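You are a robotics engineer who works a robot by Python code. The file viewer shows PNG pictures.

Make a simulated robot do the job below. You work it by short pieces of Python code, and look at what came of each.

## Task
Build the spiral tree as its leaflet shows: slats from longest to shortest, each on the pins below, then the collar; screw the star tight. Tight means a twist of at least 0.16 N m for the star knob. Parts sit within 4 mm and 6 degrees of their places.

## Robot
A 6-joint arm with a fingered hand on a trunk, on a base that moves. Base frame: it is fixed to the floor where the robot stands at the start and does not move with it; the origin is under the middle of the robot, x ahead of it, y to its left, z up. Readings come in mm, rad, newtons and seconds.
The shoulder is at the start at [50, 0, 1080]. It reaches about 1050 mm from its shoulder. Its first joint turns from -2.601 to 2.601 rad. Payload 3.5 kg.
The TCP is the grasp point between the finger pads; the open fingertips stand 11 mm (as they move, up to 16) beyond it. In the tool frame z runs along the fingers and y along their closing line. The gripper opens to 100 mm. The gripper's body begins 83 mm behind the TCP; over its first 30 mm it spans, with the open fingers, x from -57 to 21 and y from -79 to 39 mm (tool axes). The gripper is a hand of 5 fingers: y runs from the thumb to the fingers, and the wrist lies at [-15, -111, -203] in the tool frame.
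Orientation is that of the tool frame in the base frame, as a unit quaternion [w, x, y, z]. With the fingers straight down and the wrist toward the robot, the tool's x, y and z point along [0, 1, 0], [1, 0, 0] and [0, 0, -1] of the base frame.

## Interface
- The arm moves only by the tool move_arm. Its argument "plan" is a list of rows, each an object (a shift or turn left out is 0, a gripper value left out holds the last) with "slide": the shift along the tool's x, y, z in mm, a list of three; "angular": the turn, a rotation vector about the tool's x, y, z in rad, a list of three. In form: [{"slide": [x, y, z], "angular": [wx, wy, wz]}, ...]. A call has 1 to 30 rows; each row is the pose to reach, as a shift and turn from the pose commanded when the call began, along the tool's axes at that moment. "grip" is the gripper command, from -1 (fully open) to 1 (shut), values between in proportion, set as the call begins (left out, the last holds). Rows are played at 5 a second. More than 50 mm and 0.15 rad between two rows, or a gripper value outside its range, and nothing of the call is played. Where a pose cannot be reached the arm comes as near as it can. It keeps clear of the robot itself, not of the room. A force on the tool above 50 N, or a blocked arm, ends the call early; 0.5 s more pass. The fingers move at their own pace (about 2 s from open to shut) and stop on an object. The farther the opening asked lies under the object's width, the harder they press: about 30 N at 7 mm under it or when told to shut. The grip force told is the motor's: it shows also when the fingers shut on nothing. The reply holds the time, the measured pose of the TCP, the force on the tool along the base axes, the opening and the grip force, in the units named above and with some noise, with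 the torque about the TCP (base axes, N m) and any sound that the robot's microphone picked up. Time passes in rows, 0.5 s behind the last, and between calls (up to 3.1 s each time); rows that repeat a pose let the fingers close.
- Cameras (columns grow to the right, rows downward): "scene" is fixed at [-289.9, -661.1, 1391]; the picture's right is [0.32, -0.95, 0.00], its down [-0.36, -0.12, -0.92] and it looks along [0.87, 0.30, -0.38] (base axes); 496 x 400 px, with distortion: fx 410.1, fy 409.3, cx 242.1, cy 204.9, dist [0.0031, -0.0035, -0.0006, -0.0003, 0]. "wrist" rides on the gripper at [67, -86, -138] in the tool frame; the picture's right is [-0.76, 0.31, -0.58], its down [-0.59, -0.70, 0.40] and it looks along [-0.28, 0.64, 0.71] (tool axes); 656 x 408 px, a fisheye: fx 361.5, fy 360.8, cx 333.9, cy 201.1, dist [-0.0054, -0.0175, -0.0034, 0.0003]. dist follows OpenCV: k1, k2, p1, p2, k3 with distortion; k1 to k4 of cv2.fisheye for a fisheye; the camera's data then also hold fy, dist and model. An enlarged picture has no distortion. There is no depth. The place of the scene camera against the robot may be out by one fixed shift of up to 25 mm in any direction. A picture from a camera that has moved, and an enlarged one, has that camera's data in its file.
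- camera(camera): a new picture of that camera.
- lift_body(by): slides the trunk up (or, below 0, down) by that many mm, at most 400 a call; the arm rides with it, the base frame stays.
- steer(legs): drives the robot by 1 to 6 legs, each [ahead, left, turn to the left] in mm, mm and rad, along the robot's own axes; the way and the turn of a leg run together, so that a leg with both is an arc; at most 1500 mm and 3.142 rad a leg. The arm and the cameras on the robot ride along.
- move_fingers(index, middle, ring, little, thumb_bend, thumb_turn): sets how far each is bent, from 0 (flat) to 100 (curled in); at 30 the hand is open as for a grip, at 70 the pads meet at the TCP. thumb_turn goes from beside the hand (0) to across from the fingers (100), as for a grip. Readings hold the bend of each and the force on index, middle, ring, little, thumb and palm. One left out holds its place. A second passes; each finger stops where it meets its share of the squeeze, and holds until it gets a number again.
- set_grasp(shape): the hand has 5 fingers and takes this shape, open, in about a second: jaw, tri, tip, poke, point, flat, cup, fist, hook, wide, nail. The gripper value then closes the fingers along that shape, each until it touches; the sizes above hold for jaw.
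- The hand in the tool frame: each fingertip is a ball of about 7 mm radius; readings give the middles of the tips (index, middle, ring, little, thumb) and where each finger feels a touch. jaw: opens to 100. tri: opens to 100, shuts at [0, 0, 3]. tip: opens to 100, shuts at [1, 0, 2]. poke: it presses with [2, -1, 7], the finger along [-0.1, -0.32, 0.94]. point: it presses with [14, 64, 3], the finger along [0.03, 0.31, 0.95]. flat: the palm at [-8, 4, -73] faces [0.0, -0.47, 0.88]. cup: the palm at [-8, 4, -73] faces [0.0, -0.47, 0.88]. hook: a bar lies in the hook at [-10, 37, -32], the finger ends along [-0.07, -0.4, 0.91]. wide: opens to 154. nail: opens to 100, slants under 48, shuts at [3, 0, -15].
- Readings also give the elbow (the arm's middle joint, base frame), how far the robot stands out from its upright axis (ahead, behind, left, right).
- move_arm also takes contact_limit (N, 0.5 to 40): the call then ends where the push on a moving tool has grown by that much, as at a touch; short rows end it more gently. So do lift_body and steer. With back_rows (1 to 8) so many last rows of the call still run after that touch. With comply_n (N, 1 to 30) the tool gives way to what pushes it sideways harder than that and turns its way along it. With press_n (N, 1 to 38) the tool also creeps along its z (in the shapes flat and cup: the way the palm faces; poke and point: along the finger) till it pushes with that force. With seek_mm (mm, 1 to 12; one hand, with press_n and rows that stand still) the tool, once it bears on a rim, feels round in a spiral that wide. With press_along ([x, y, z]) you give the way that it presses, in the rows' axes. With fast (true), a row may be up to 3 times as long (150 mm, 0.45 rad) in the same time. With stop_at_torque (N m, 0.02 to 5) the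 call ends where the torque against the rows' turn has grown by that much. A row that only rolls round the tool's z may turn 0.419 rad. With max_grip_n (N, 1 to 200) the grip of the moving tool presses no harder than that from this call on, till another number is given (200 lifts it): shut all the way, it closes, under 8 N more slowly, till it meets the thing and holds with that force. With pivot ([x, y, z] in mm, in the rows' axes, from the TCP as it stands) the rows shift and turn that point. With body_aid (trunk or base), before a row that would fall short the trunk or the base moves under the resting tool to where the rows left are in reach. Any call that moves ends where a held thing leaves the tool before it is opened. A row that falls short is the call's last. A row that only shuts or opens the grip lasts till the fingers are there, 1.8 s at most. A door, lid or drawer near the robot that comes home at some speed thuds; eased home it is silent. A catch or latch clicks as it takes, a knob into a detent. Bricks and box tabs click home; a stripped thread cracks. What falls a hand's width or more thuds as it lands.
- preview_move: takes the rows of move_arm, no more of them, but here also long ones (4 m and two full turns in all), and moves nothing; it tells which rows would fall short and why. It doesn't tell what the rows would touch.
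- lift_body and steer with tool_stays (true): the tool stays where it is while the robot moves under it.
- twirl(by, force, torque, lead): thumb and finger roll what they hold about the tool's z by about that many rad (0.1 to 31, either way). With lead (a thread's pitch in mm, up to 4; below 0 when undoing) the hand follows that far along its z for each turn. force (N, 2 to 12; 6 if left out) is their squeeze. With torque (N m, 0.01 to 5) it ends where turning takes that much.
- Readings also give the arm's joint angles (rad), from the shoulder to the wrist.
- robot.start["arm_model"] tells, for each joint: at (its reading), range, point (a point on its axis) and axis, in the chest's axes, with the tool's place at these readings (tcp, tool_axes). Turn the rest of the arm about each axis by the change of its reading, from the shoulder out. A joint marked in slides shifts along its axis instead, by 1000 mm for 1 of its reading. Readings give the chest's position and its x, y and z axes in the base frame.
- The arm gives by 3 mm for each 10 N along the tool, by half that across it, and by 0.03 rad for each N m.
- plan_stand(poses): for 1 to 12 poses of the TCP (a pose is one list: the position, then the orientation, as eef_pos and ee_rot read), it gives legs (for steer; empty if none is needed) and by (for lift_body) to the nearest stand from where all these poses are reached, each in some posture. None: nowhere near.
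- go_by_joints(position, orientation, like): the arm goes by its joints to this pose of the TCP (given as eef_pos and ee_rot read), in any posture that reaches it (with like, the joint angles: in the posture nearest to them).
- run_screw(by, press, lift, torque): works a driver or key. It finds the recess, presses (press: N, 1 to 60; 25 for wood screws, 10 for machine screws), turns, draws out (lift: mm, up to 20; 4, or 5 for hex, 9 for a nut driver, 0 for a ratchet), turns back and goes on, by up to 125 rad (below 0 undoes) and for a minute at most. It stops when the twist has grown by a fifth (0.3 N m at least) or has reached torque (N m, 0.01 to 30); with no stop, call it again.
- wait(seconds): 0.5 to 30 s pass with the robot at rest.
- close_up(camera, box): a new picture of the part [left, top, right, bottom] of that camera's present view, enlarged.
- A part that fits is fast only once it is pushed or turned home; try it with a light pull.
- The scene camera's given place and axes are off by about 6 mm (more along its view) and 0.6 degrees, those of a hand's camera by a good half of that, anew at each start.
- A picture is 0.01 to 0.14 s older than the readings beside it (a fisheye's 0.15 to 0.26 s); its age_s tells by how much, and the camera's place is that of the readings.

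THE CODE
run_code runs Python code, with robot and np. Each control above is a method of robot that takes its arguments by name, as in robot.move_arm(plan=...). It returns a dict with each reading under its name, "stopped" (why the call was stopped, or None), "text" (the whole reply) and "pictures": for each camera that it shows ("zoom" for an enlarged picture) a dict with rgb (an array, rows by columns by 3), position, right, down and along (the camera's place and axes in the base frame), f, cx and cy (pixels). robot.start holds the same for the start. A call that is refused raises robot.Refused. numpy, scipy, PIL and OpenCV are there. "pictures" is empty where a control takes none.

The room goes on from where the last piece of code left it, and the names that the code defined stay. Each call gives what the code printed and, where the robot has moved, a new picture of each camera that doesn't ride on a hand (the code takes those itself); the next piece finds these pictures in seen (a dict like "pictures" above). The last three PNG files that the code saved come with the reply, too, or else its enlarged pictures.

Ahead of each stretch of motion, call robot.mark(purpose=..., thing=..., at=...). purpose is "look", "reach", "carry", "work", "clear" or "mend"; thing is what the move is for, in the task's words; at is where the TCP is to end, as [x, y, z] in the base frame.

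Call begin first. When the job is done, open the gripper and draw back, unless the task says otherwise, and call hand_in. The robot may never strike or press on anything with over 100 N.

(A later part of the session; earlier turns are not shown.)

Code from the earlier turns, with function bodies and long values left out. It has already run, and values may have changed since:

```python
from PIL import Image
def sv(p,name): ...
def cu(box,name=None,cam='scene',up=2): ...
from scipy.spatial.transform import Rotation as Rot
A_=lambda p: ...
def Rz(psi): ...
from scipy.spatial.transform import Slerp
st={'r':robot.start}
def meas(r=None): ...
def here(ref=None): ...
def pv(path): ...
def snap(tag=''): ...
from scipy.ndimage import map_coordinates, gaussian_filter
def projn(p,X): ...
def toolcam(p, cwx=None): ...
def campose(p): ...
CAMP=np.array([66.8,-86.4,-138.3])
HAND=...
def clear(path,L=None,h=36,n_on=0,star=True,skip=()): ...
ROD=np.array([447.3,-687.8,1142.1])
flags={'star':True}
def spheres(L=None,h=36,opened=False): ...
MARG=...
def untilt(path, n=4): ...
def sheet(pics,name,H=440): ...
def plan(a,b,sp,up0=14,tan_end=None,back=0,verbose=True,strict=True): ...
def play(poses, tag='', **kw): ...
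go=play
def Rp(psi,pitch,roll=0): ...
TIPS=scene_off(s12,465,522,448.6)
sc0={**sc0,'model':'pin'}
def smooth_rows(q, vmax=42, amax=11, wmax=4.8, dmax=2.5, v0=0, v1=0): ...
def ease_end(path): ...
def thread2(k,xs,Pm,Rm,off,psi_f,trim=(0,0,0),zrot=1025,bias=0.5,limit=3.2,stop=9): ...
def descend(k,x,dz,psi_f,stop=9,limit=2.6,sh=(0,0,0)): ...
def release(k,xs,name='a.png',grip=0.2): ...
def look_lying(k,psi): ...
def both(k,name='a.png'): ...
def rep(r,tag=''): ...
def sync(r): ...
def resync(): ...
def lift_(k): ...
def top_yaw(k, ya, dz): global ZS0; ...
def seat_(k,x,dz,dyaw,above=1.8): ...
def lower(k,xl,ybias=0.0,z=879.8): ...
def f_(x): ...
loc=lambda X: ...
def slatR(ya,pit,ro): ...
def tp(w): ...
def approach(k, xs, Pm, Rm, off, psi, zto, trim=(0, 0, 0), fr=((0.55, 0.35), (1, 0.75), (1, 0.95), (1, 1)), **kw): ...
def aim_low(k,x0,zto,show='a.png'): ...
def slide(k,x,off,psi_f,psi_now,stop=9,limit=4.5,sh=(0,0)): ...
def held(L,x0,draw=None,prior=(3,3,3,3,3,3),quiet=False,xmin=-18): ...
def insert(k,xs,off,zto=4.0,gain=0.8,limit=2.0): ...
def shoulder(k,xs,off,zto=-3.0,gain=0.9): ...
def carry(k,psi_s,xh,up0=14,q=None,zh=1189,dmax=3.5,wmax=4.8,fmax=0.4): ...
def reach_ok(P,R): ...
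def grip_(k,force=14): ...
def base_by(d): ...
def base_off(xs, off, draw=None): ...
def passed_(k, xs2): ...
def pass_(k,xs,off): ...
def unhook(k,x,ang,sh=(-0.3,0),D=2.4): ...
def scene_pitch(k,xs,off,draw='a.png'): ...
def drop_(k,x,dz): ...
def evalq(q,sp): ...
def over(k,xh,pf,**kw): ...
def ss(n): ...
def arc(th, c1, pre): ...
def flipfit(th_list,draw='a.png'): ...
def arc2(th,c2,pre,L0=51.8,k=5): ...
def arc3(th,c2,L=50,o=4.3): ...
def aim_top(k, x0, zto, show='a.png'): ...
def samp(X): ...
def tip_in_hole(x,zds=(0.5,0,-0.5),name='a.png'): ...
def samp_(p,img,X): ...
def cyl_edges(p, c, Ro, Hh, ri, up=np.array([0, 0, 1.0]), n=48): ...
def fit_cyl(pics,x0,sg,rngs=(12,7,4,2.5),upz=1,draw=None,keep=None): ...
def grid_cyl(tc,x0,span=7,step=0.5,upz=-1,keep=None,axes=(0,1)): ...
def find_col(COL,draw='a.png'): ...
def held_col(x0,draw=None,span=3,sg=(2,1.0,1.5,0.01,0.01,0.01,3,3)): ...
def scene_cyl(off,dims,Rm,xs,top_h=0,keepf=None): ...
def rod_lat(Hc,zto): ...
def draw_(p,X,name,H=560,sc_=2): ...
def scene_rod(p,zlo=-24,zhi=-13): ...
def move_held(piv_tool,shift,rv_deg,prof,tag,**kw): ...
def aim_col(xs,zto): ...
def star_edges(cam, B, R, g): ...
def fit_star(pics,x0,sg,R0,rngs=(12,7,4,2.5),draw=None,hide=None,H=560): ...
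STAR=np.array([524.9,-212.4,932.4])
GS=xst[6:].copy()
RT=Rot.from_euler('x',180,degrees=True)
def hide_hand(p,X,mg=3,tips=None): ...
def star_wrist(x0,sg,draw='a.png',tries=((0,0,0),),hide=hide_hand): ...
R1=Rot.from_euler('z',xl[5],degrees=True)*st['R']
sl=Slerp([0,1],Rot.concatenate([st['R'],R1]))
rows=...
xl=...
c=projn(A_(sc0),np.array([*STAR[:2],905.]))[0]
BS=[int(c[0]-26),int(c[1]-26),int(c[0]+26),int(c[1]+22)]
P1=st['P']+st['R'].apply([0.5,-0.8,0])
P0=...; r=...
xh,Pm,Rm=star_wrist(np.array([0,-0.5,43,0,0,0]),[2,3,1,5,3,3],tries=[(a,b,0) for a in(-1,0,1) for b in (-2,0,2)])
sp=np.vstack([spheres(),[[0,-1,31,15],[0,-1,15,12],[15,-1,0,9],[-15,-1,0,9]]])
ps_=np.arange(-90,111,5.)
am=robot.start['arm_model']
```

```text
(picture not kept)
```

```python
resync(); pt=88
b=[*(np.r_[ROD[:2],0]-Rz(pt).apply([xh[0],xh[1],0]))[:2],1203,pt]
_ev=evalq
def evalq(q,sp):
    o=_ev(q,sp); X=q[:,:3]
    # collar and the low foot of the star
    return o
evalq=_ev
MARG['in']=20; q=plan(here(),b,sp,up0=25); MARG['in']=50
for vm,wm,dm in ((30,4.8,3.5),(34,5.5,4),(38,6,4.5),(42,6.5,5)):
    rows=smooth_rows(q,vmax=vm,amax=7,wmax=wm,dmax=dm)
    if len(rows)<=30: break
print(len(rows),vm); print(q[::60].round(0))
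r=go(untilt(rows),'carry'); print(r['finger forces'],r.get('touch'),r['joint angles'])
xs,Pm,Rm=star_wrist(xh,[1,1,0.7,3,2,2],tries=[(0,0,0),(0,1,0),(0,-1,0)])
c=projn(A_(sc0),TIPS+[0,0,28])[0]; BR=[int(c[0]-30),int(c[1]-27),int(c[0]+30),int(c[1]+27)]; sv(cu(BR),'b.png')
```

```text
plan cost 1017 len 1011 {'rod': 11, 'mat': 13, 'tree': 32, 'in': 20, 'pitch': 17, 'cam': 6}  
41 42
[[ 521. -214.  921.  -29.]
 [ 533. -287.  989.  -13.]
 [ 537. -451. 1076.   25.]
 [ 507. -535. 1127.   48.]
 [ 487. -579. 1155.   60.]
 [ 480. -598. 1166.   65.]
 [ 478. -603. 1169.   66.]
 [ 473. -617. 1178.   70.]
 [ 460. -656. 1198.   80.]]
carry t 752.4 P [ 539.  -443.6 1068.9] dP [ 0.63 -2.17 -1.05] dR [-0.11 -0.02 -0.08] yaw 22.8 F [0.3, 0.1, -0.5] T [-0.01, -0.02, -0.02] w 7.4 gf 13.9 
carry t 757.5 P [ 447.3 -688.  1200.5] dP [-1.33 -1.04 -2.5 ] dR [0.08 0.08 0.06] yaw 88.1 F [-0.9, 0.5, -1.2] T [-0.02, 0.02, 0.0] w 6.7 gf 14.5 
[6.2, 5.9, 0.1, 0.0, 12.2, 0.0] [[8.2, 3.7, 2.9], [-9.0, 2.8, 3.8], None, None, [-1.2, -8.0, 3.2]] [0.763, 1.84, 0.0, 0.264, 0.578, -1.541, -1.065]
star [-0.77 -1.04 42.37 -0.73  0.83 -1.73] {0: (19, 0.89), 1: (19, 0.84), 2: (15, 0.73), 3: (10, 1.0), 4: (6, 1.0)} foot [ 446.83 -690.52 1159.9 ] up [-0.69  0.66] dir 86.3
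at 758 s; pictures: scene, a.png, b.png
```

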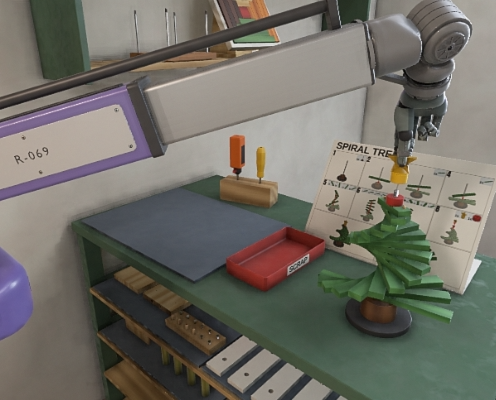

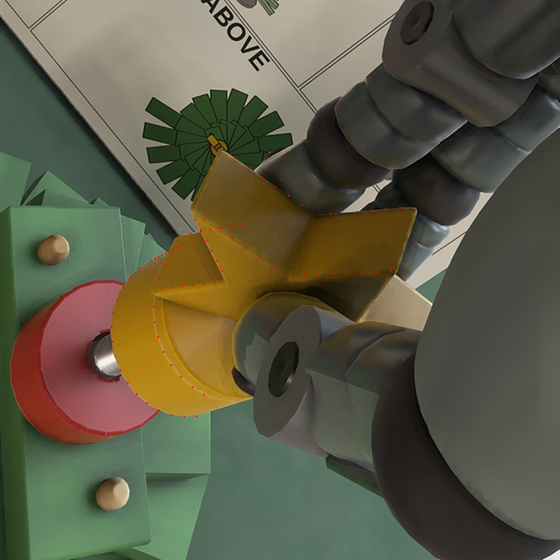

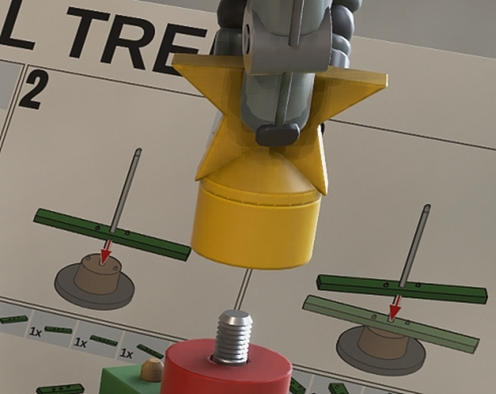

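```python
def scene_star(off0,Rs,sg=(0.01,3,3,2,1,2),draw='b.png',hide=None,tries=None,box=None):
    C=TIPS+off0; u=projn(A_(sc0),C+[0,0,22])[0]; p=A_(cu(box or [int(u[0]-24),int(u[1]-24),int(u[0]+24),int(u[1]+22)])); best=None
    for d in tries or [(0,a,b) for a in(-1.5,0,1.5) for b in (-1.5,0,1.5)]:
        x,q=fit_star([p],np.r_[C+d,0,0,0,GS],np.r_[sg,[0.01]*4,0.2,0.2],Rs,rngs=(10,6,4,2.5),hide=hide); s_=sum(n*f for n,f in q.values())
        if best is None or s_>best[0]: best=(s_,x,q)
    x,q=fit_star([p],best[1],np.r_[sg,[0.01]*4,0.2,0.2],Rs,rngs=(4,2.5),hide=hide,draw=draw); R=Rs*Rot.from_rotvec(np.radians(x[3:6]))
    print('scene star',x[:3]-TIPS,'up',np.degrees(R.apply([0,0,1])[:2]),'dir %.1f'%np.degrees(np.arctan2(*R.apply([1,0,0])[1::-1])),x[10:],q); return x[:3]-TIPS,R
def hide_scene(p,X):
    P,R=meas(); Pt=P+(TIPS-ROD); tp=dict(position=R.inv().apply(np.array(p['position'])-Pt)); return hide_hand(tp,R.inv().apply(X-Pt),mg=2)
def wrist_collar(xs,off,draw='a.png'):
    Pm,Rm=campose(snap()); c0=xs[:3]+Rm.inv().apply(-off+[0,0,-12.5]); u=projn(toolcam(snap()),c0[None])[0]; pz=cu([int(u[0]-42),int(u[1]-42),int(u[0]+43),int(u[1]+43)],cam='wrist'); tc=toolcam(pz)
    uf=projn(tc,xs[None,:3])[0]; rad=np.linalg.norm(projn(tc,xs[None,:3]+14*np.array(tc['down']))[0]-uf)
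    keep=lambda X:(np.linalg.norm(projn(tc,X)-uf,axis=1)>rad+8)&(projn(tc,X)[:,0]<uf[0])
    xi=grid_cyl(tc,[*c0,14.97,13.6,4.53,0,0],span=4,keep=keep); x,q=fit_cyl([tc],xi,[3,3,0.01,0.2,0.3,0.1,0.01,0.01],upz=-1,rngs=(6,4,2.5),keep=keep,draw=draw)
    o=Rm.apply(xs[:3]-x[:3])-[0,0,12.5]; w=Rm.apply(x[:3]-CAMP); w/=np.linalg.norm(w); print('wrist off',o,'ray',w,x[3:5],q); return o,w
def fuse(os_,ow,w):
    ws=(TIPS-A_(sc0)['position']); ws/=np.linalg.norm(ws); Ws=(np.eye(3)-np.outer(ws,ws))/0.25**2; Ww=(np.eye(3)-np.outer(w,w))/0.4**2
    o=np.linalg.solve(Ws+Ww,Ws@os_+Ww@ow); print('=> off',o,'left',((np.eye(3)-np.outer(w,w))@(o-ow)).round(2)); return o
Rs=Rm*RT*Rot.from_rotvec(np.radians(xs[3:6]))
os_,Rs2=scene_star(np.array([0,-1.5,17.]),Rs,hide=hide_scene); ow,w=wrist_collar(xs,os_); off=fuse(os_,ow,w)
```

```text
scene star [-0.   -0.47 16.02] up [ 0.33 -1.14] dir 89.6 [13.29 15.8 ] {0: (24, 0.71), 1: (16, 0.88), 2: (15, 0.93), 3: (15, 0.93), 4: (16, 1.0)}
wrist off [-1.59 -1.01 16.02] ray [ 0.36 -0.29 -0.89] [14.88 14.55] {0: (15, 0.8), 1: (21, 0.86), 2: (3, 1.0), 3: (10, 1.0)}
=> off [-1.93 -0.48 16.73] left [-0.02  0.27 -0.1 ]
at 758 s; pictures: b.png, a.png
```

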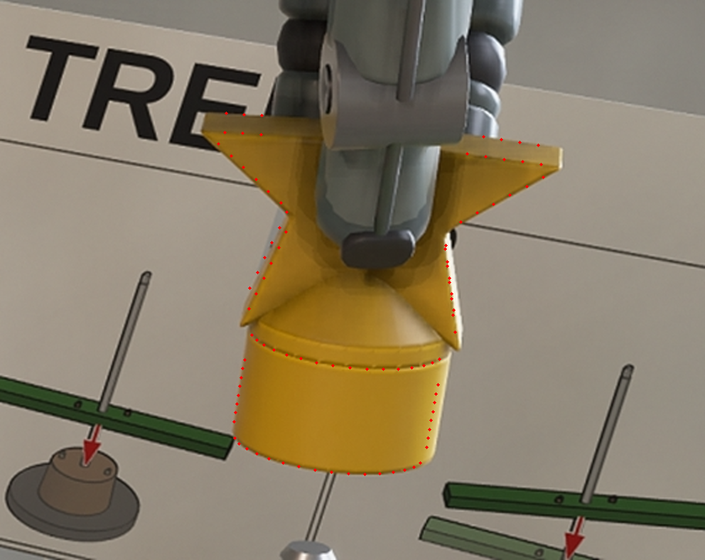

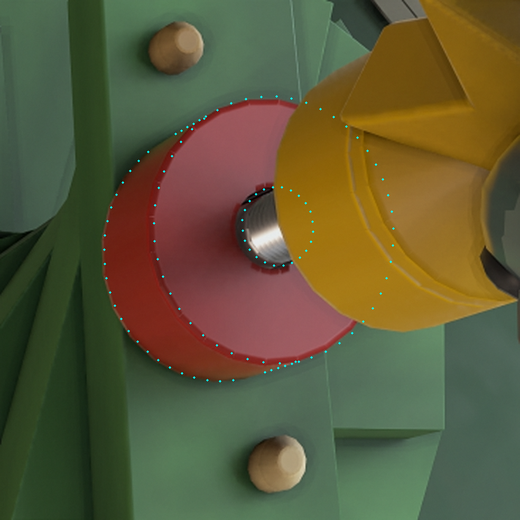

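```python
def scene_star(off0,Rs,sg=(0.01,3,3,2,1,2),draw='b.png',hide=None,tries=None,box=None):
    C=TIPS+off0; u=projn(A_(sc0),C+[0,0,22])[0]; p=A_(cu(box or [int(u[0]-24),int(u[1]-24),int(u[0]+24),int(u[1]+22)])); best=None; sg=np.r_[sg,[0.003]*6]
    for d in tries or [(0,a,b) for a in(-1.5,-0.7,0,0.7,1.5) for b in (-1.2,0,1.2)]:
        x,q=fit_star([p],np.r_[C+d,0,0,0,GS],sg,Rs,rngs=(6,4,2.5),hide=hide); s_=sum(n*f*(2 if l==4 else 1) for l,(n,f) in q.items())
        if best is None or s_>best[0]: best=(s_,x,q)
    x,q=fit_star([p],best[1],sg,Rs,rngs=(3,2.5),hide=hide,draw=draw); R=Rs*Rot.from_rotvec(np.radians(x[3:6]))
    print('scene star',x[:3]-TIPS,'up',np.degrees(R.apply([0,0,1])[:2]),'dir %.1f'%np.degrees(np.arctan2(*R.apply([1,0,0])[1::-1])),q); return x[:3]-TIPS,R
os_,Rs2=scene_star(np.array([0,-1.1,16.]),Rs,hide=hide_scene); off=fuse(os_,ow,w)
```

```text
scene star [-0.   -1.09 16.71] up [-1.64  0.05] dir 86.4 {0: (26, 0.73), 1: (10, 0.8), 2: (16, 0.94), 3: (15, 1.0), 4: (16, 0.62)}
=> off [-2.08 -0.88 17.39] left [ 0.02 -0.28  0.1 ]
at 758 s; pictures: b.png
```

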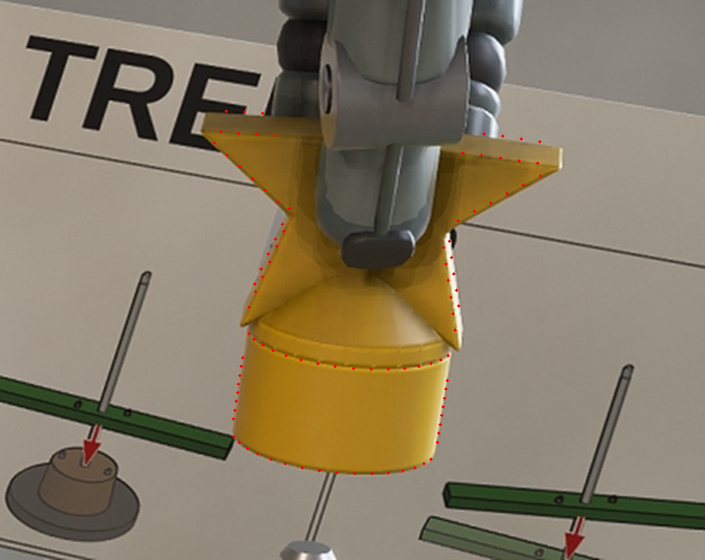

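```python
r=move_held(xs[:3],[2.0,0.9,-14.2],[0.3,0.9,0],((0.6,0.27),(1,0.65),(1,0.91),(1,1)),'approach')
xs,Pm,Rm=star_wrist(xs,[0.7,0.7,0.5,1.5,1,1],draw=None); Rs=Rm*RT*Rot.from_rotvec(np.radians(xs[3:6]))
os_,Rs2=scene_star(np.array([0,0,3.]),Rs,hide=hide_scene); ow,w=wrist_collar(xs,os_); off=fuse(os_,ow,w)
```

```text
approach t 758.6 P [ 451.5 -688.1 1186.4] dP [ 0.2  -1.81 -2.38] dR [ 0.12 -0.02  0.05] yaw 88.1 F [-0.5, 0.5, -1.1] T [-0.03, 0.02, -0.01] w 6.7 gf 14.4 
star [-0.71 -1.23 42.17 -0.65  0.89 -1.9 ] {0: (18, 0.67), 1: (18, 0.89), 2: (12, 1.0), 3: (9, 0.89), 4: (6, 1.0)} foot [ 451.16 -688.06 1147.04] up [0.17 0.44] dir 86.2
scene star [0.   0.4  4.17] up [-1.41 -0.23] dir 86.4 {0: (27, 0.81), 1: (10, 1.0), 2: (16, 1.0), 3: (15, 0.93), 4: (16, 0.75)}
wrist off [1.01 0.34 4.15] ray [ 0.35 -0.31 -0.88] [14.88 14.05] {0: (17, 0.76), 1: (22, 0.77), 3: (10, 0.8)}
=> off [1.14 0.31 3.78] left [-0.01  0.09 -0.03]
at 759 s; pictures: scene, b.png, a.png
```

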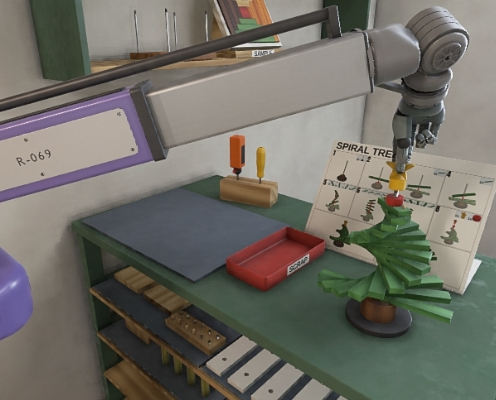

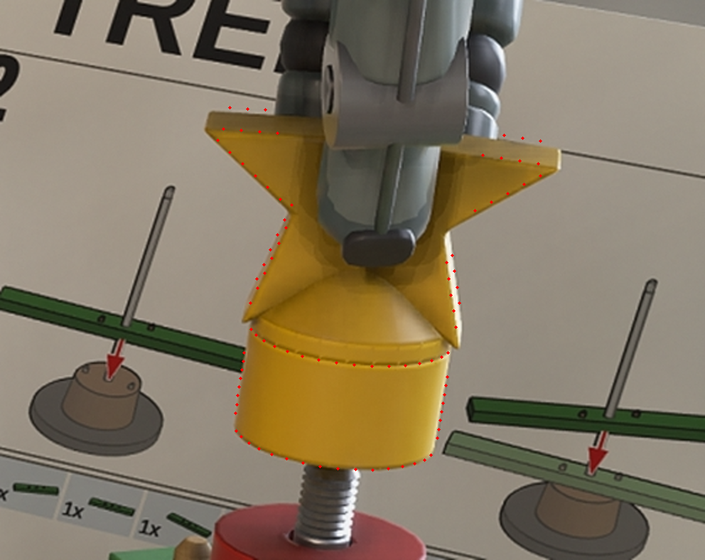

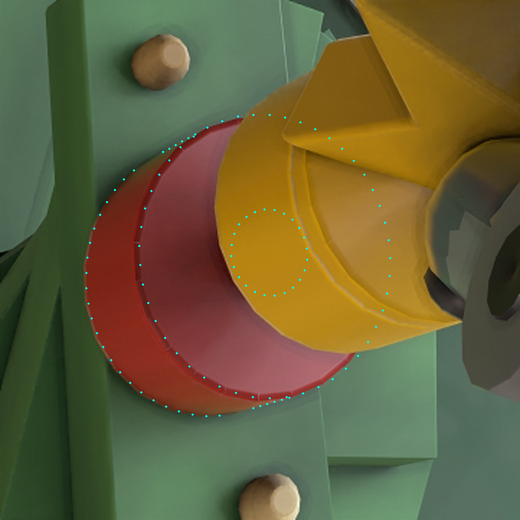

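```python
P0=st['P'].copy(); R0=st['R']
r=go([(P0+[-0.9,-0.3,-z],R0) for z in (0.8,2.2,3.6,5,6.4,7.8,9.2,10.6,12,13.4,14.8)],'onto thread',contact_limit=2.5); print(r['finger forces'],r.get('touch'))
xs,Pm,Rm=star_wrist(xs,[0.7,0.7,0.5,1.5,1,1],draw=None); Rs=Rm*RT*Rot.from_rotvec(np.radians(xs[3:6]))
z0=3.8-(1186.4-r['eef_pos'][2])
os_,Rs2=scene_star(np.array([0,0,z0]),Rs,hide=hide_scene,box=[372,160,424,215]); ow,w=wrist_collar(xs,os_); off=fuse(os_,ow,w)
```

```text
onto thread t 760.9 P [ 449.4 -687.2 1178.1] dP [-1.   -0.61  4.12] dR [0.2  0.06 0.05] yaw 88.1 F [-1.2, 1.0, -0.6] T [0.03, 0.02, 0.01] w 6.3 gf 14.7 STOP stopped in row 9: the force on the tool changed by as much as was asked; the commanded pose now lies on the row's line, as far along as the tool got
[5.6, 5.7, 0.0, 0.1, 13.0, 0.0] [[8.2, 3.1, 1.9], [-8.9, 3.0, 3.1], None, None, [-1.2, -9.4, 2.8]]
star [-0.97 -1.07 42.63 -1.35  1.2  -1.83] {0: (23, 0.87), 1: (16, 0.69), 2: (16, 0.94), 3: (9, 0.89), 4: (5, 0.8)} foot [ 447.49 -688.2  1135.95] up [-0.37  0.76] dir 86.2
scene star [ 0.   -0.08 -5.48] up [-1.93  0.38] dir 86.0 {0: (26, 0.77), 1: (9, 0.89), 2: (16, 1.0), 3: (16, 0.94), 4: (15, 0.8)}
wrist off [ 0.03 -0.21 -5.48] ray [ 0.37 -0.32 -0.87] [14.85 13.4 ] {0: (23, 0.91), 1: (23, 0.83), 3: (10, 0.9)}
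=> off [ 0.01 -0.11 -5.47] left [-0.01  0.08 -0.03]
at 761 s; pictures: scene, b.png, a.png
```

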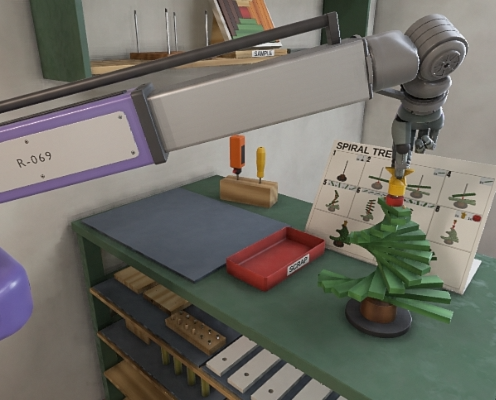

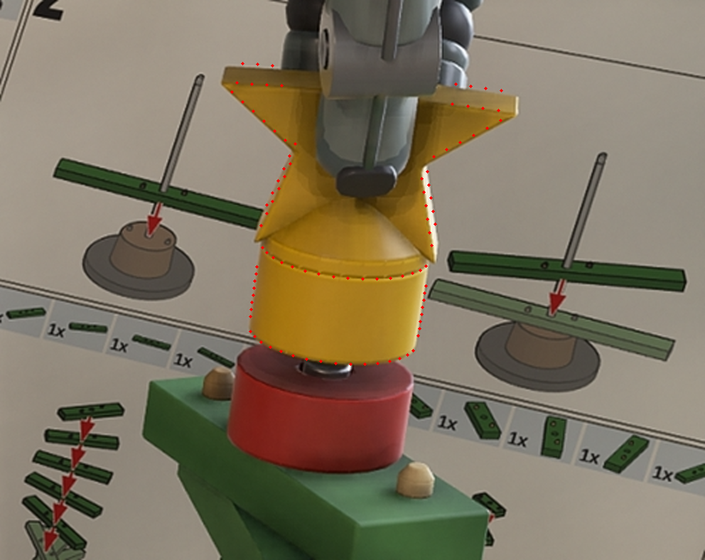

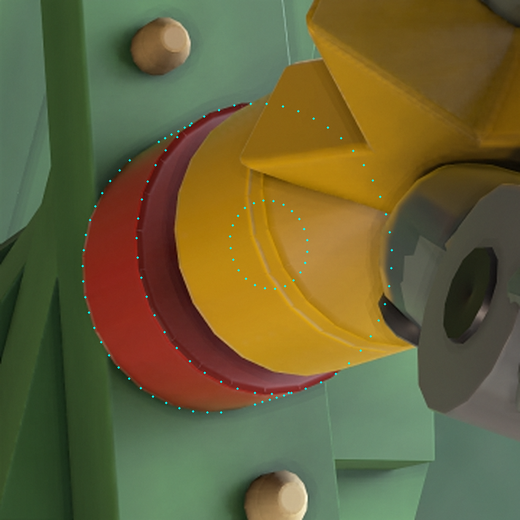

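```python
def turn_rows(dpsi,piv_tool,dz=0,step=8.4,ease=True):
    P0=st['P'].copy(); R0=st['R']; piv=R0.apply(piv_tool); a=abs(dpsi)
    n=int(np.ceil((a-step)/step))+(2 if ease else 1); w_=np.ones(n); 
    if ease and n>2: w_[0]=w_[-1]=0.5
    fs=np.cumsum(w_)/w_.sum(); rows=[]
    for f in fs:
        Dr=Rot.from_euler('z',dpsi*f,degrees=True); rows.append((P0+piv-Dr.apply(piv)-[0,0,dz*f],Dr*R0))
    return rows
robot.mark(purpose='work',thing='star',at=(st['P']-[0,0,1]).tolist())
rows=turn_rows(-158,xs[:3]); print(len(rows))
r=play(rows,'stroke',press_n=3,stop_at_torque=0.14); print(r['text'])
if not r['stopped']: sync(r)
xs,Pm,Rm=star_wrist(xs,[0.7,0.7,0.5,2,2,2],draw='a.png'); Rs=Rm*RT*Rot.from_rotvec(np.radians(xs[3:6]))
sv(cu([372,160,424,215]),'b.png')
```

```text
20
stroke t 765.3 P [ 445.1 -689.5 1177. ] dP [-1.01 -0.54 -1.1 ] dR [-0.27 -0.05  0.05] yaw -69.9 F [-3.7, -0.6, 2.0] T [-0.01, 0.01, 0.02] w 6.9 gf 13.9 
clock: 765.3
eef_pos: [445.1, -689.5, 1177.0]
ee_rot: [-0.003, 0.82, -0.573, 0.01]
ft_force: [-3.7, -0.6, 2.0]
ft_torque: [-0.01, 0.01, 0.02]
width: 6.9
grip_force: 13.9
shape: tri
bend: [69.0, 69.0, 100.0, 100.0, 65.0, 100.0]
finger forces: [7.1, 8.2, 0.0, 0.0, 11.9, 0.0]
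fingertips: [[8.4, 9.0, 3.2], [-8.9, 9.3, 4.0], [-22.1, -19.8, -55.0], [-31.8, -17.3, -62.4], [0.0, -12.6, 3.1]]
touch: [[7.6, 3.5, 2.8], [-8.5, 3.7, 4.2], -, -, [-0.2, -8.3, 1.9]]
joint angles: [0.48, 1.794, 0.0, 0.307, -0.644, -1.934, 1.71]
elbow: [476.4, -557.1, 1361.6]
joints allow a turn about the tool's z of: [0.0, -2.793]
trunk travel left (down, up): [-703.0, 7.0]
robot x, y, heading: [12.7, -20.2, -0.413]
stands out: [801.0, 337.0, 316.0, 484.0]
chest position: [10.9, -19.7, 1207.3]
chest axes: [[0.9173, -0.3981, -0.0003], [0.3981, 0.9173, 0.0003], [0.0002, -0.0004, 1.0]]
star [-1.23  0.25 43.23 -1.97  1.24  0.84] {0: (19, 0.89), 1: (9, 0.78), 2: (16, 1.0), 3: (8, 0.75), 4: (5, 1.0)} foot [ 446.03 -688.79 1134.55] up [ 1.3  -0.02] dir -69.0
at 765 s; pictures: scene, a.png, b.png
```

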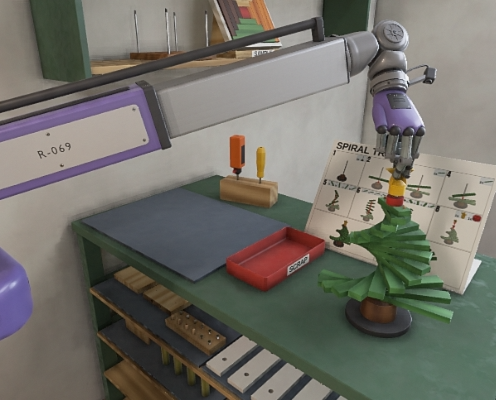

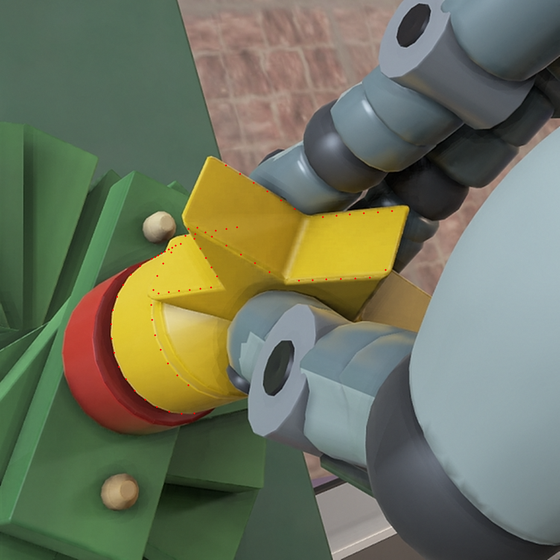

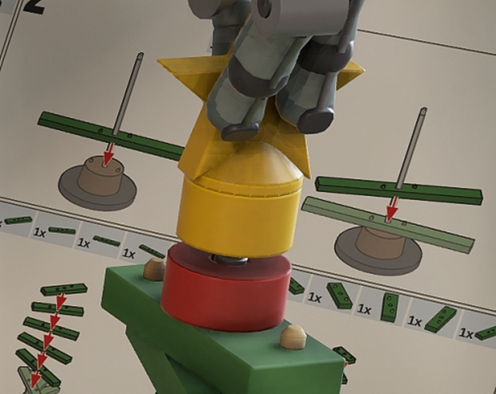

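```python
def gap(name='b.png',z0=None):
    # heights of the near rims of the star's foot and of the collar's top and bottom, against the rod's tip
    u=projn(A_(sc0),TIPS-[0,0,8])[0]; p=A_(cu([int(u[0]-18),int(u[1]-14),int(u[0]+18),int(u[1]+14)])); im=np.asarray(p['rgb']).astype(float); img=np.log(im+12)
    w=np.array(p['position'])-TIPS; a0=np.arctan2(w[1],w[0]); A=a0+np.linspace(-0.9,0.9,40); ring=np.stack([np.cos(A),np.sin(A),0*A],1); zs=np.arange(-16,-2,0.05)
    yel=np.array([samp_(p,im,TIPS+ring*14.0+[0,0,z]).mean(0) for z in zs]); g=yel[:,1]-yel[:,2]; d=np.gradient(gaussian_filter(g,2)); zf=zs[np.argmax(d)]
    zs2=np.arange(-30,-22,0.05); red=np.array([samp_(p,im,TIPS+ring*14.7+[0,0,z]).mean(0) for z in zs2]); d2=np.gradient(gaussian_filter(red[:,0]-red[:,1],2)); zb=zs2[np.argmax(d2)]
    print('foot %.2f collar bottom %.2f => gap %.2f'%(zf,zb,zf-zb-13.9)); draw_(p,np.vstack([TIPS+ring[::4]*14+[0,0,zf],TIPS+ring[::4]*14.7+[0,0,zb],TIPS+ring[::4]*14.7+[0,0,zb+13.9]]),name,H=480); return zf,zf-zb-13.9
gap()
```

```text
foot -6.50 collar bottom -26.30 => gap 5.90
at 765 s; pictures: b.png
```

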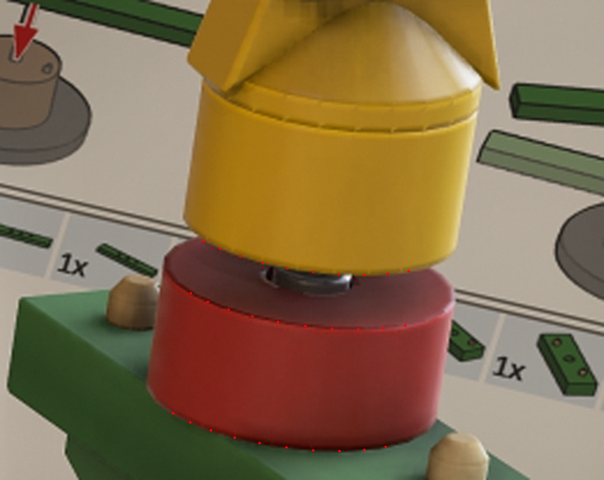

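```python
P0=st['P'].copy(); R0=st['R']
r=play([(P0+[-0.5,0,z],R0) for z in (1.0,2.0,2.4,2.4,2.4)],'pull'); print(r['finger forces'],r['text'].split('\n')[-2:])
gap()
```

```text
pull t 766.3 P [ 444.7 -689.2 1177.4] dP [ 0.1  0.3 -2. ] dR [0.16 0.03 0.  ] yaw -69.9 F [-3.4, 0.7, -2.7] T [0.02, 0.02, 0.05] w 7.0 gf 14.2 
[6.6, 7.4, 0.1, 0.0, 11.5, 0.0] ['chest position: [11.4, -20.1, 1207.2]', 'chest axes: [[0.9173, -0.3982, -0.0008], [0.3982, 0.9173, 0.0005], [0.0006, -0.0007, 1.0]]']
foot -6.60 collar bottom -26.45 => gap 5.95
at 766 s; pictures: scene, b.png
```

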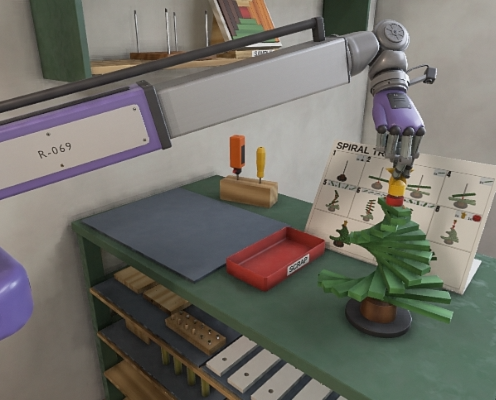

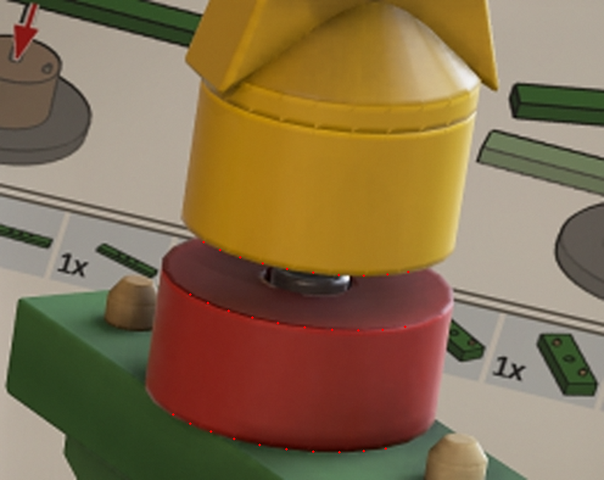

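```python
P0=st['P'].copy(); R0=st['R']
r=play([(P0+[-0.3,0,-1.8],R0)],'open',grip=-1); print(r['fingertips'],r['bend'],r['finger forces'])
zf,g0=gap('c.png')
pth=cu([250,250,450,408],cam='wrist'); 
u=projn(A_(sc0),TIPS+[20,0,35])[0]; psc=cu([int(u[0]-42),int(u[1]-36),int(u[0]+42),int(u[1]+32)]); sheet([snap(),psc],'a.png',H=500)
xs,Pm,Rm=star_wrist(xs,[1.5,1.5,1,1,1,3],draw='b.png',tries=[(0,0,0),(0,1.5,0),(0,-1.5,0)])
print(HAND)
```

```text
open t 767.0 P [ 445.  -689.  1176.8] dP [ 0.7  0.5 -0.8] dR [0.32 0.06 0.1 ] yaw -69.8 F [-1.4, -0.2, 0.6] T [0.02, 0.0, 0.01] w 10.0 gf 0.1 
[[7.8, 10.5, 2.9], [-9.0, 10.5, 4.1], [-23.0, -19.2, -54.4], [-31.8, -17.3, -62.4], [-0.5, -14.2, 3.1]] [67.0, 67.0, 100.0, 100.0, 65.0, 100.0] [0.5, 0.7, 0.1, 0.1, 0.4, 0.0]
foot -6.70 collar bottom -26.50 => gap 5.90
star [-1.44  1.09 42.98 -1.34  1.04  0.21] {0: (20, 0.95), 1: (10, 0.9), 2: (15, 1.0), 3: (9, 0.78), 4: (7, 0.86)} foot [ 445.29 -687.26 1133.87] up [ 0.51 -0.44] dir -69.5
[[   8.   24.    3.    8.]
 [  -8.   24.    3.    8.]
 [   0.  -25.    3.   10.]
 [   8.   34.  -25.   11.]
 [  -8.   34.  -25.   11.]
 [   0.  -35.  -20.   13.]
 [   6.   32.  -60.   13.]
 [ -12.   30.  -60.   13.]
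 [ -30.   22.  -50.   13.]
 [ -45.   15.  -55.   13.]
 [ -28.  -15.  -44.   13.]
 [   0.  -42.  -50.   15.]
 [   0.  -38.  -78.   20.]
 [   0.   20.  -88.   22.]
 [ -35.   18.  -88.   23.]
 [  -5.  -15. -105.   27.]
 [ -30.  -15. -105.   27.]
 [ -15.  -55. -130.   40.]
 [ -15.  -80. -160.   48.]
 [ -15. -111. -203.   58.]
 [  67.  -86. -138.   24.]
 [  35.  -85. -150.   14.]]
at 768 s; pictures: scene, c.png, a.png, b.png
```

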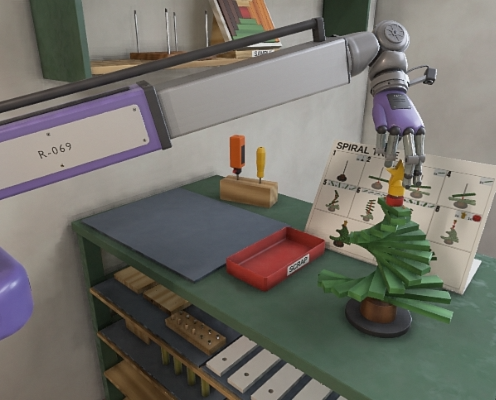

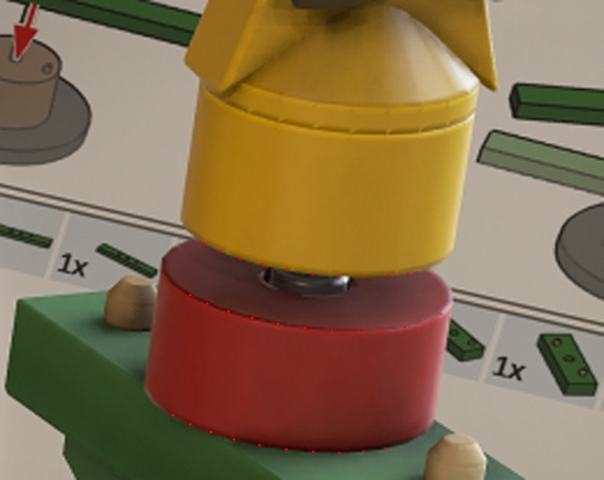

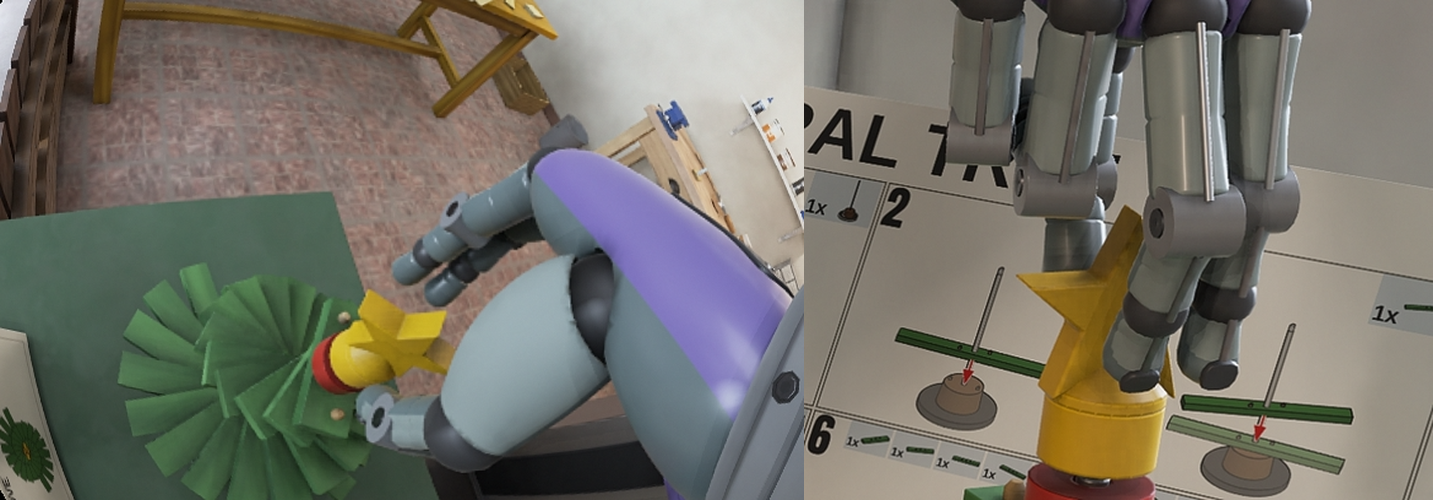

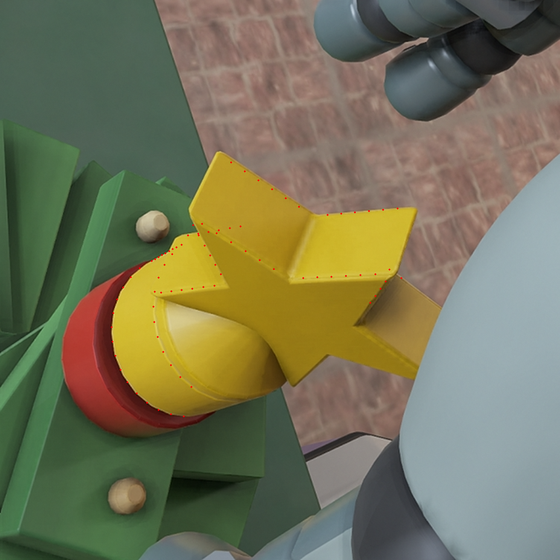

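```python
r=robot.wait(seconds=0.5); sync(r); print(r['fingertips'],r['width'])
TH_=np.array(r['fingertips'][4]); AX=np.array([446.0,-688.5])
def thumb_pose(ang,Rr,z,psi,tilt):
    R=Rp(psi,0,tilt); return (np.r_[AX+Rr*np.array([np.cos(np.radians(ang)),np.sin(np.radians(ang))]),z]-R.apply(TH_),R)
for t in (10,-10): print(t,Rp(0,0,t).apply([0,-7.4,-20.5]))
t0=st['P']+st['R'].apply(TH_); a0=np.degrees(np.arctan2(*(t0[:2]-AX)[::-1])); r0=np.linalg.norm(t0[:2]-AX); print(t0,a0,r0)
zfoot=st['P'][2]-43.0; print(zfoot)
Image.new('RGB',(8,8)).save('a.png')
```

```text
[[9.0, 56.8, -0.4], [-8.5, 57.0, 4.3], [-23.7, -17.1, -40.9], [-32.8, -16.9, -48.9], [-0.1, -57.9, 3.1]] 99.9
10 [ 0.    3.73 21.47]
-10 [ 0.   10.85 18.9 ]
[ 498.75 -669.51 1174.3 ] 19.799385825225663 56.06839801867504
1133.3
at 769 s; pictures: scene, a.png
```

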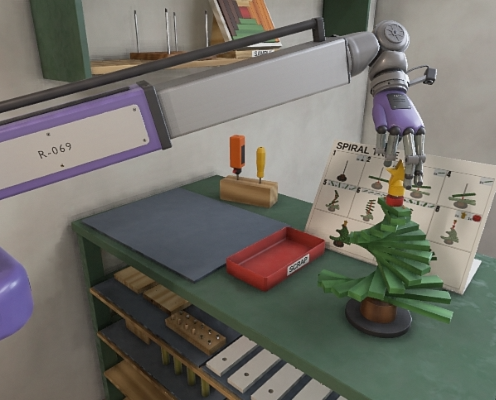

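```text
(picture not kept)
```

```python
seq=[(18,51,1174.6,2),(14,41,1175.3,5),(6,31,1175.8,8.5),(-10,26,1176,10)]+[(a,24.8,1176+1.25*(a+35)/360,10) for a in list(np.arange(-35,-726,-30.))+[-745,-755]]
n=len(seq); yy=-70+90*ss(n)
rows=[thumb_pose(a,Rr,z,y,t) for (a,Rr,z,t),y in zip(seq,yy)]
robot.mark(purpose='work',thing='star',at=rows[-1][0].tolist())
print(n,clear(rows,skip=('rod',),star=False))
r=play(rows,'spin'); print(r['finger forces'],r.get('touch'),r['fingertips'][4],r.get('sound'))
zf,g1=gap('c.png')
u=projn(A_(sc0),TIPS+[0,0,25])[0]; BQ=[int(u[0]-36),int(u[1]-32),int(u[0]+36),int(u[1]+28)]; sheet([snap(),cu(BQ)],'a.png',H=500)
```

```text
30 {'shelf': 433, 'wall': 668, 'driver': 484, 'leaf': 148, 'tray': 323}
spin t 775.4 P [ 488.1 -756.8 1167.6] dP [ 2.   -0.02  1.1 ] dR [-0.33 -0.04 -0.35] yaw 19.6 F [2.2, 1.7, 0.0] T [-0.01, 0.04, -0.09] w 98.6 gf 0.2 
[0.1, 0.0, 0.1, 0.0, 1.7, 0.1] [None, None, None, None, [-4.6, -57.9, -2.0]] [1.5, -59.6, 1.9] None
foot -9.15 collar bottom -26.50 => gap 3.45
at 776 s; pictures: scene, c.png, a.png
```

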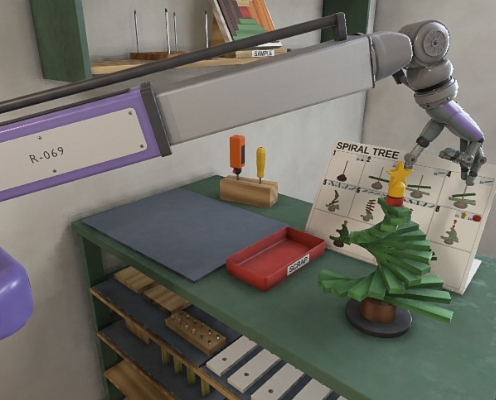

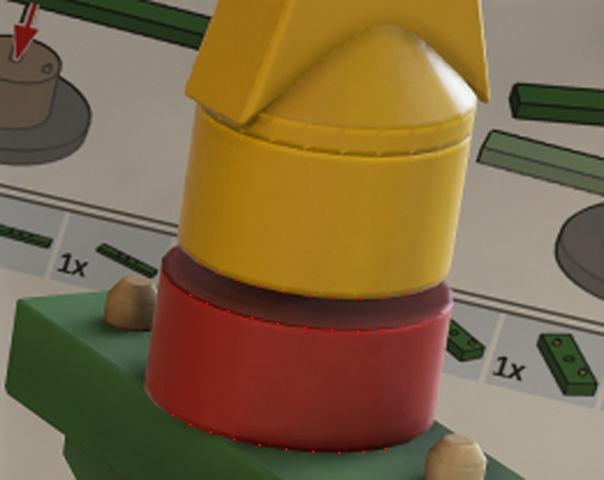

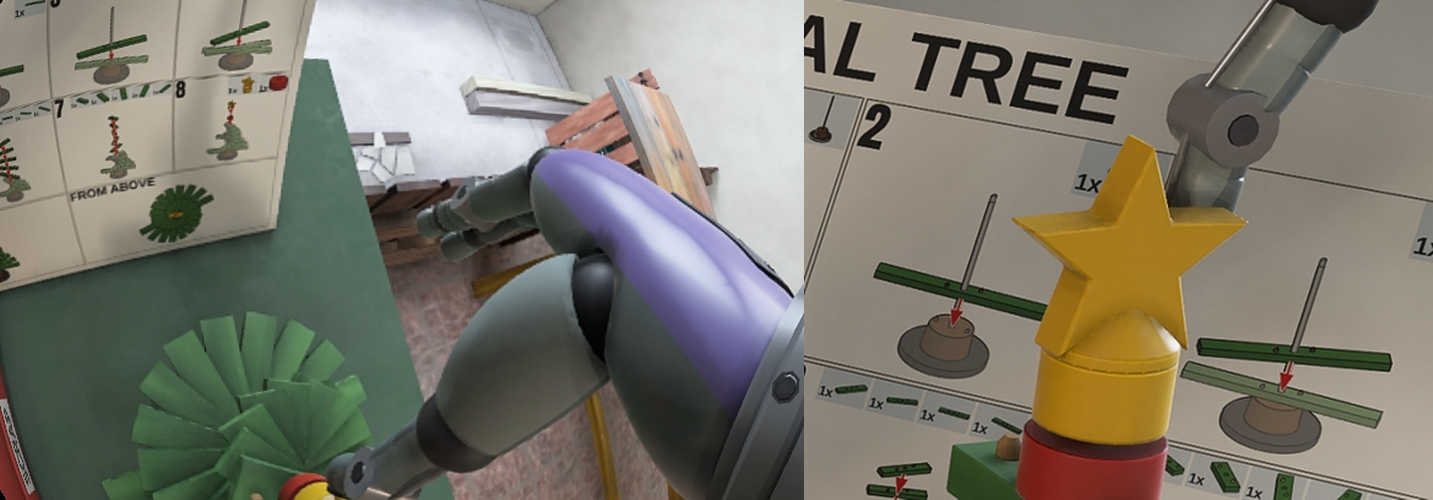

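```python
angs=[-765,-785]+list(np.arange(-815,-1476,-30.))+[-1500,-1515]
rows=[thumb_pose(a,24.8,1176+1.25*(a+35)/360,20,10) for a in angs]; print(len(rows))
r=play(rows,'spin'); print(r['finger forces'],r.get('touch'),r['fingertips'][4],r.get('sound'))
zf,g2=gap('c.png'); sheet([cu(BQ)],'a.png',H=500)
```

```text
27
spin t 781.8 P [ 472.5 -766.3 1163.8] dP [ 0.3   0.21 -0.06] dR [-0.31 -0.08  0.12] yaw 20.1 F [-4.1, -0.1, 0.8] T [-0.03, -0.07, 0.18] w 100.3 gf 0.1 
[0.1, 0.0, 0.0, 0.0, 3.4, 0.0] [None, None, None, None, [6.2, -61.3, -1.0]] [0.8, -61.4, 2.5] None
foot -5.80 collar bottom -22.25 => gap 2.55
at 782 s; pictures: scene, c.png, a.png
```

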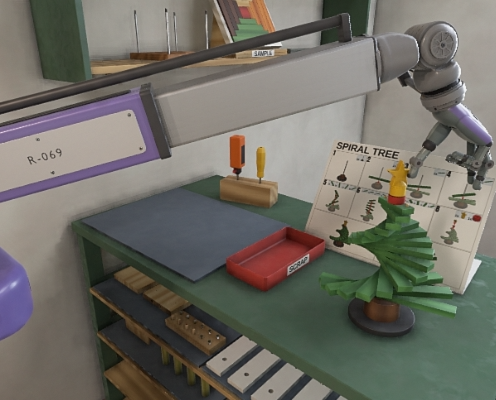

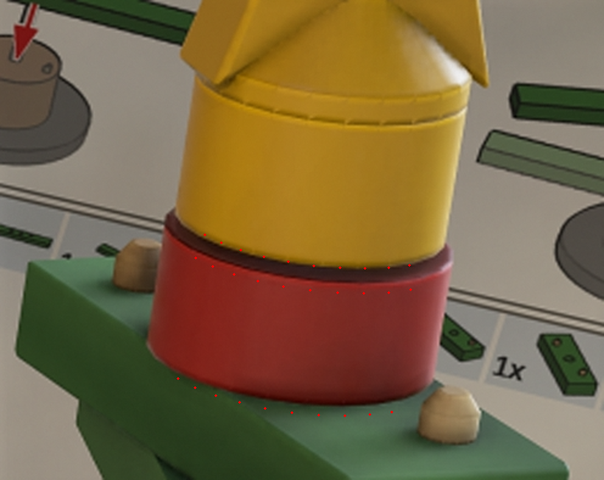

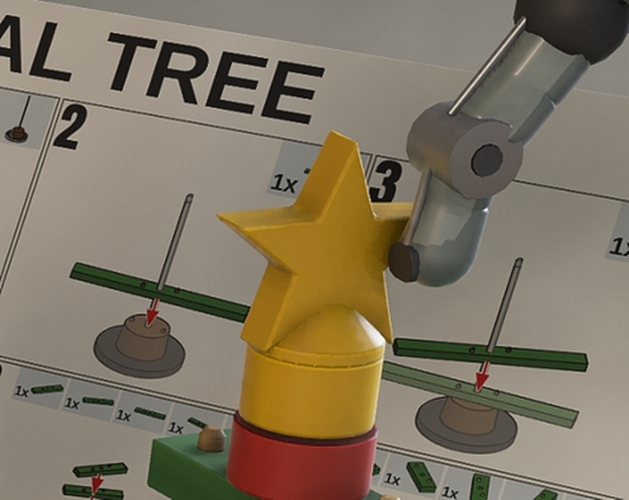

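```python
p1=cu([310,185,470,345]); sv(p1,'a.png')
p2=cu([340,285,425,350]); im=Image.fromarray(np.asarray(p2['rgb']).astype('uint8')); im.resize((im.width*2,im.height*2),Image.LANCZOS).save('b.png')
sv(snap(),'c.png')
print(r['text'])
```

```text
clock: 781.8
eef_pos: [472.5, -766.3, 1163.8]
ee_rot: [-0.083, 0.981, 0.174, -0.015]
ft_force: [-4.1, -0.1, 0.8]
ft_torque: [-0.03, -0.07, 0.18]
width: 100.3
grip_force: 0.1
shape: tri
bend: [30.0, 30.0, 94.0, 96.0, 24.0, 97.0]
finger forces: [0.1, 0.0, 0.0, 0.0, 3.4, 0.0]
fingertips: [[9.0, 56.8, -0.4], [-8.5, 57.0, 4.3], [-23.7, -17.1, -40.9], [-32.8, -16.9, -48.9], [0.8, -61.4, 2.5]]
touch: [-, -, -, -, [6.2, -61.3, -1.0]]
joint angles: [0.644, 1.799, 0.0, 0.3, -0.079, -1.328, 0.166]
elbow: [383.3, -613.5, 1367.5]
joints allow a turn about the tool's z of: [0.698, -0.698]
trunk travel left (down, up): [-703.0, 7.0]
robot x, y, heading: [12.7, -20.2, -0.413]
stands out: [776.0, 337.0, 316.0, 570.0]
chest position: [10.9, -20.2, 1207.3]
chest axes: [[0.9173, -0.3982, -0.0004], [0.3982, 0.9173, 0.0006], [0.0002, -0.0008, 1.0]]
at 782 s; pictures: a.png, b.png, c.png
```

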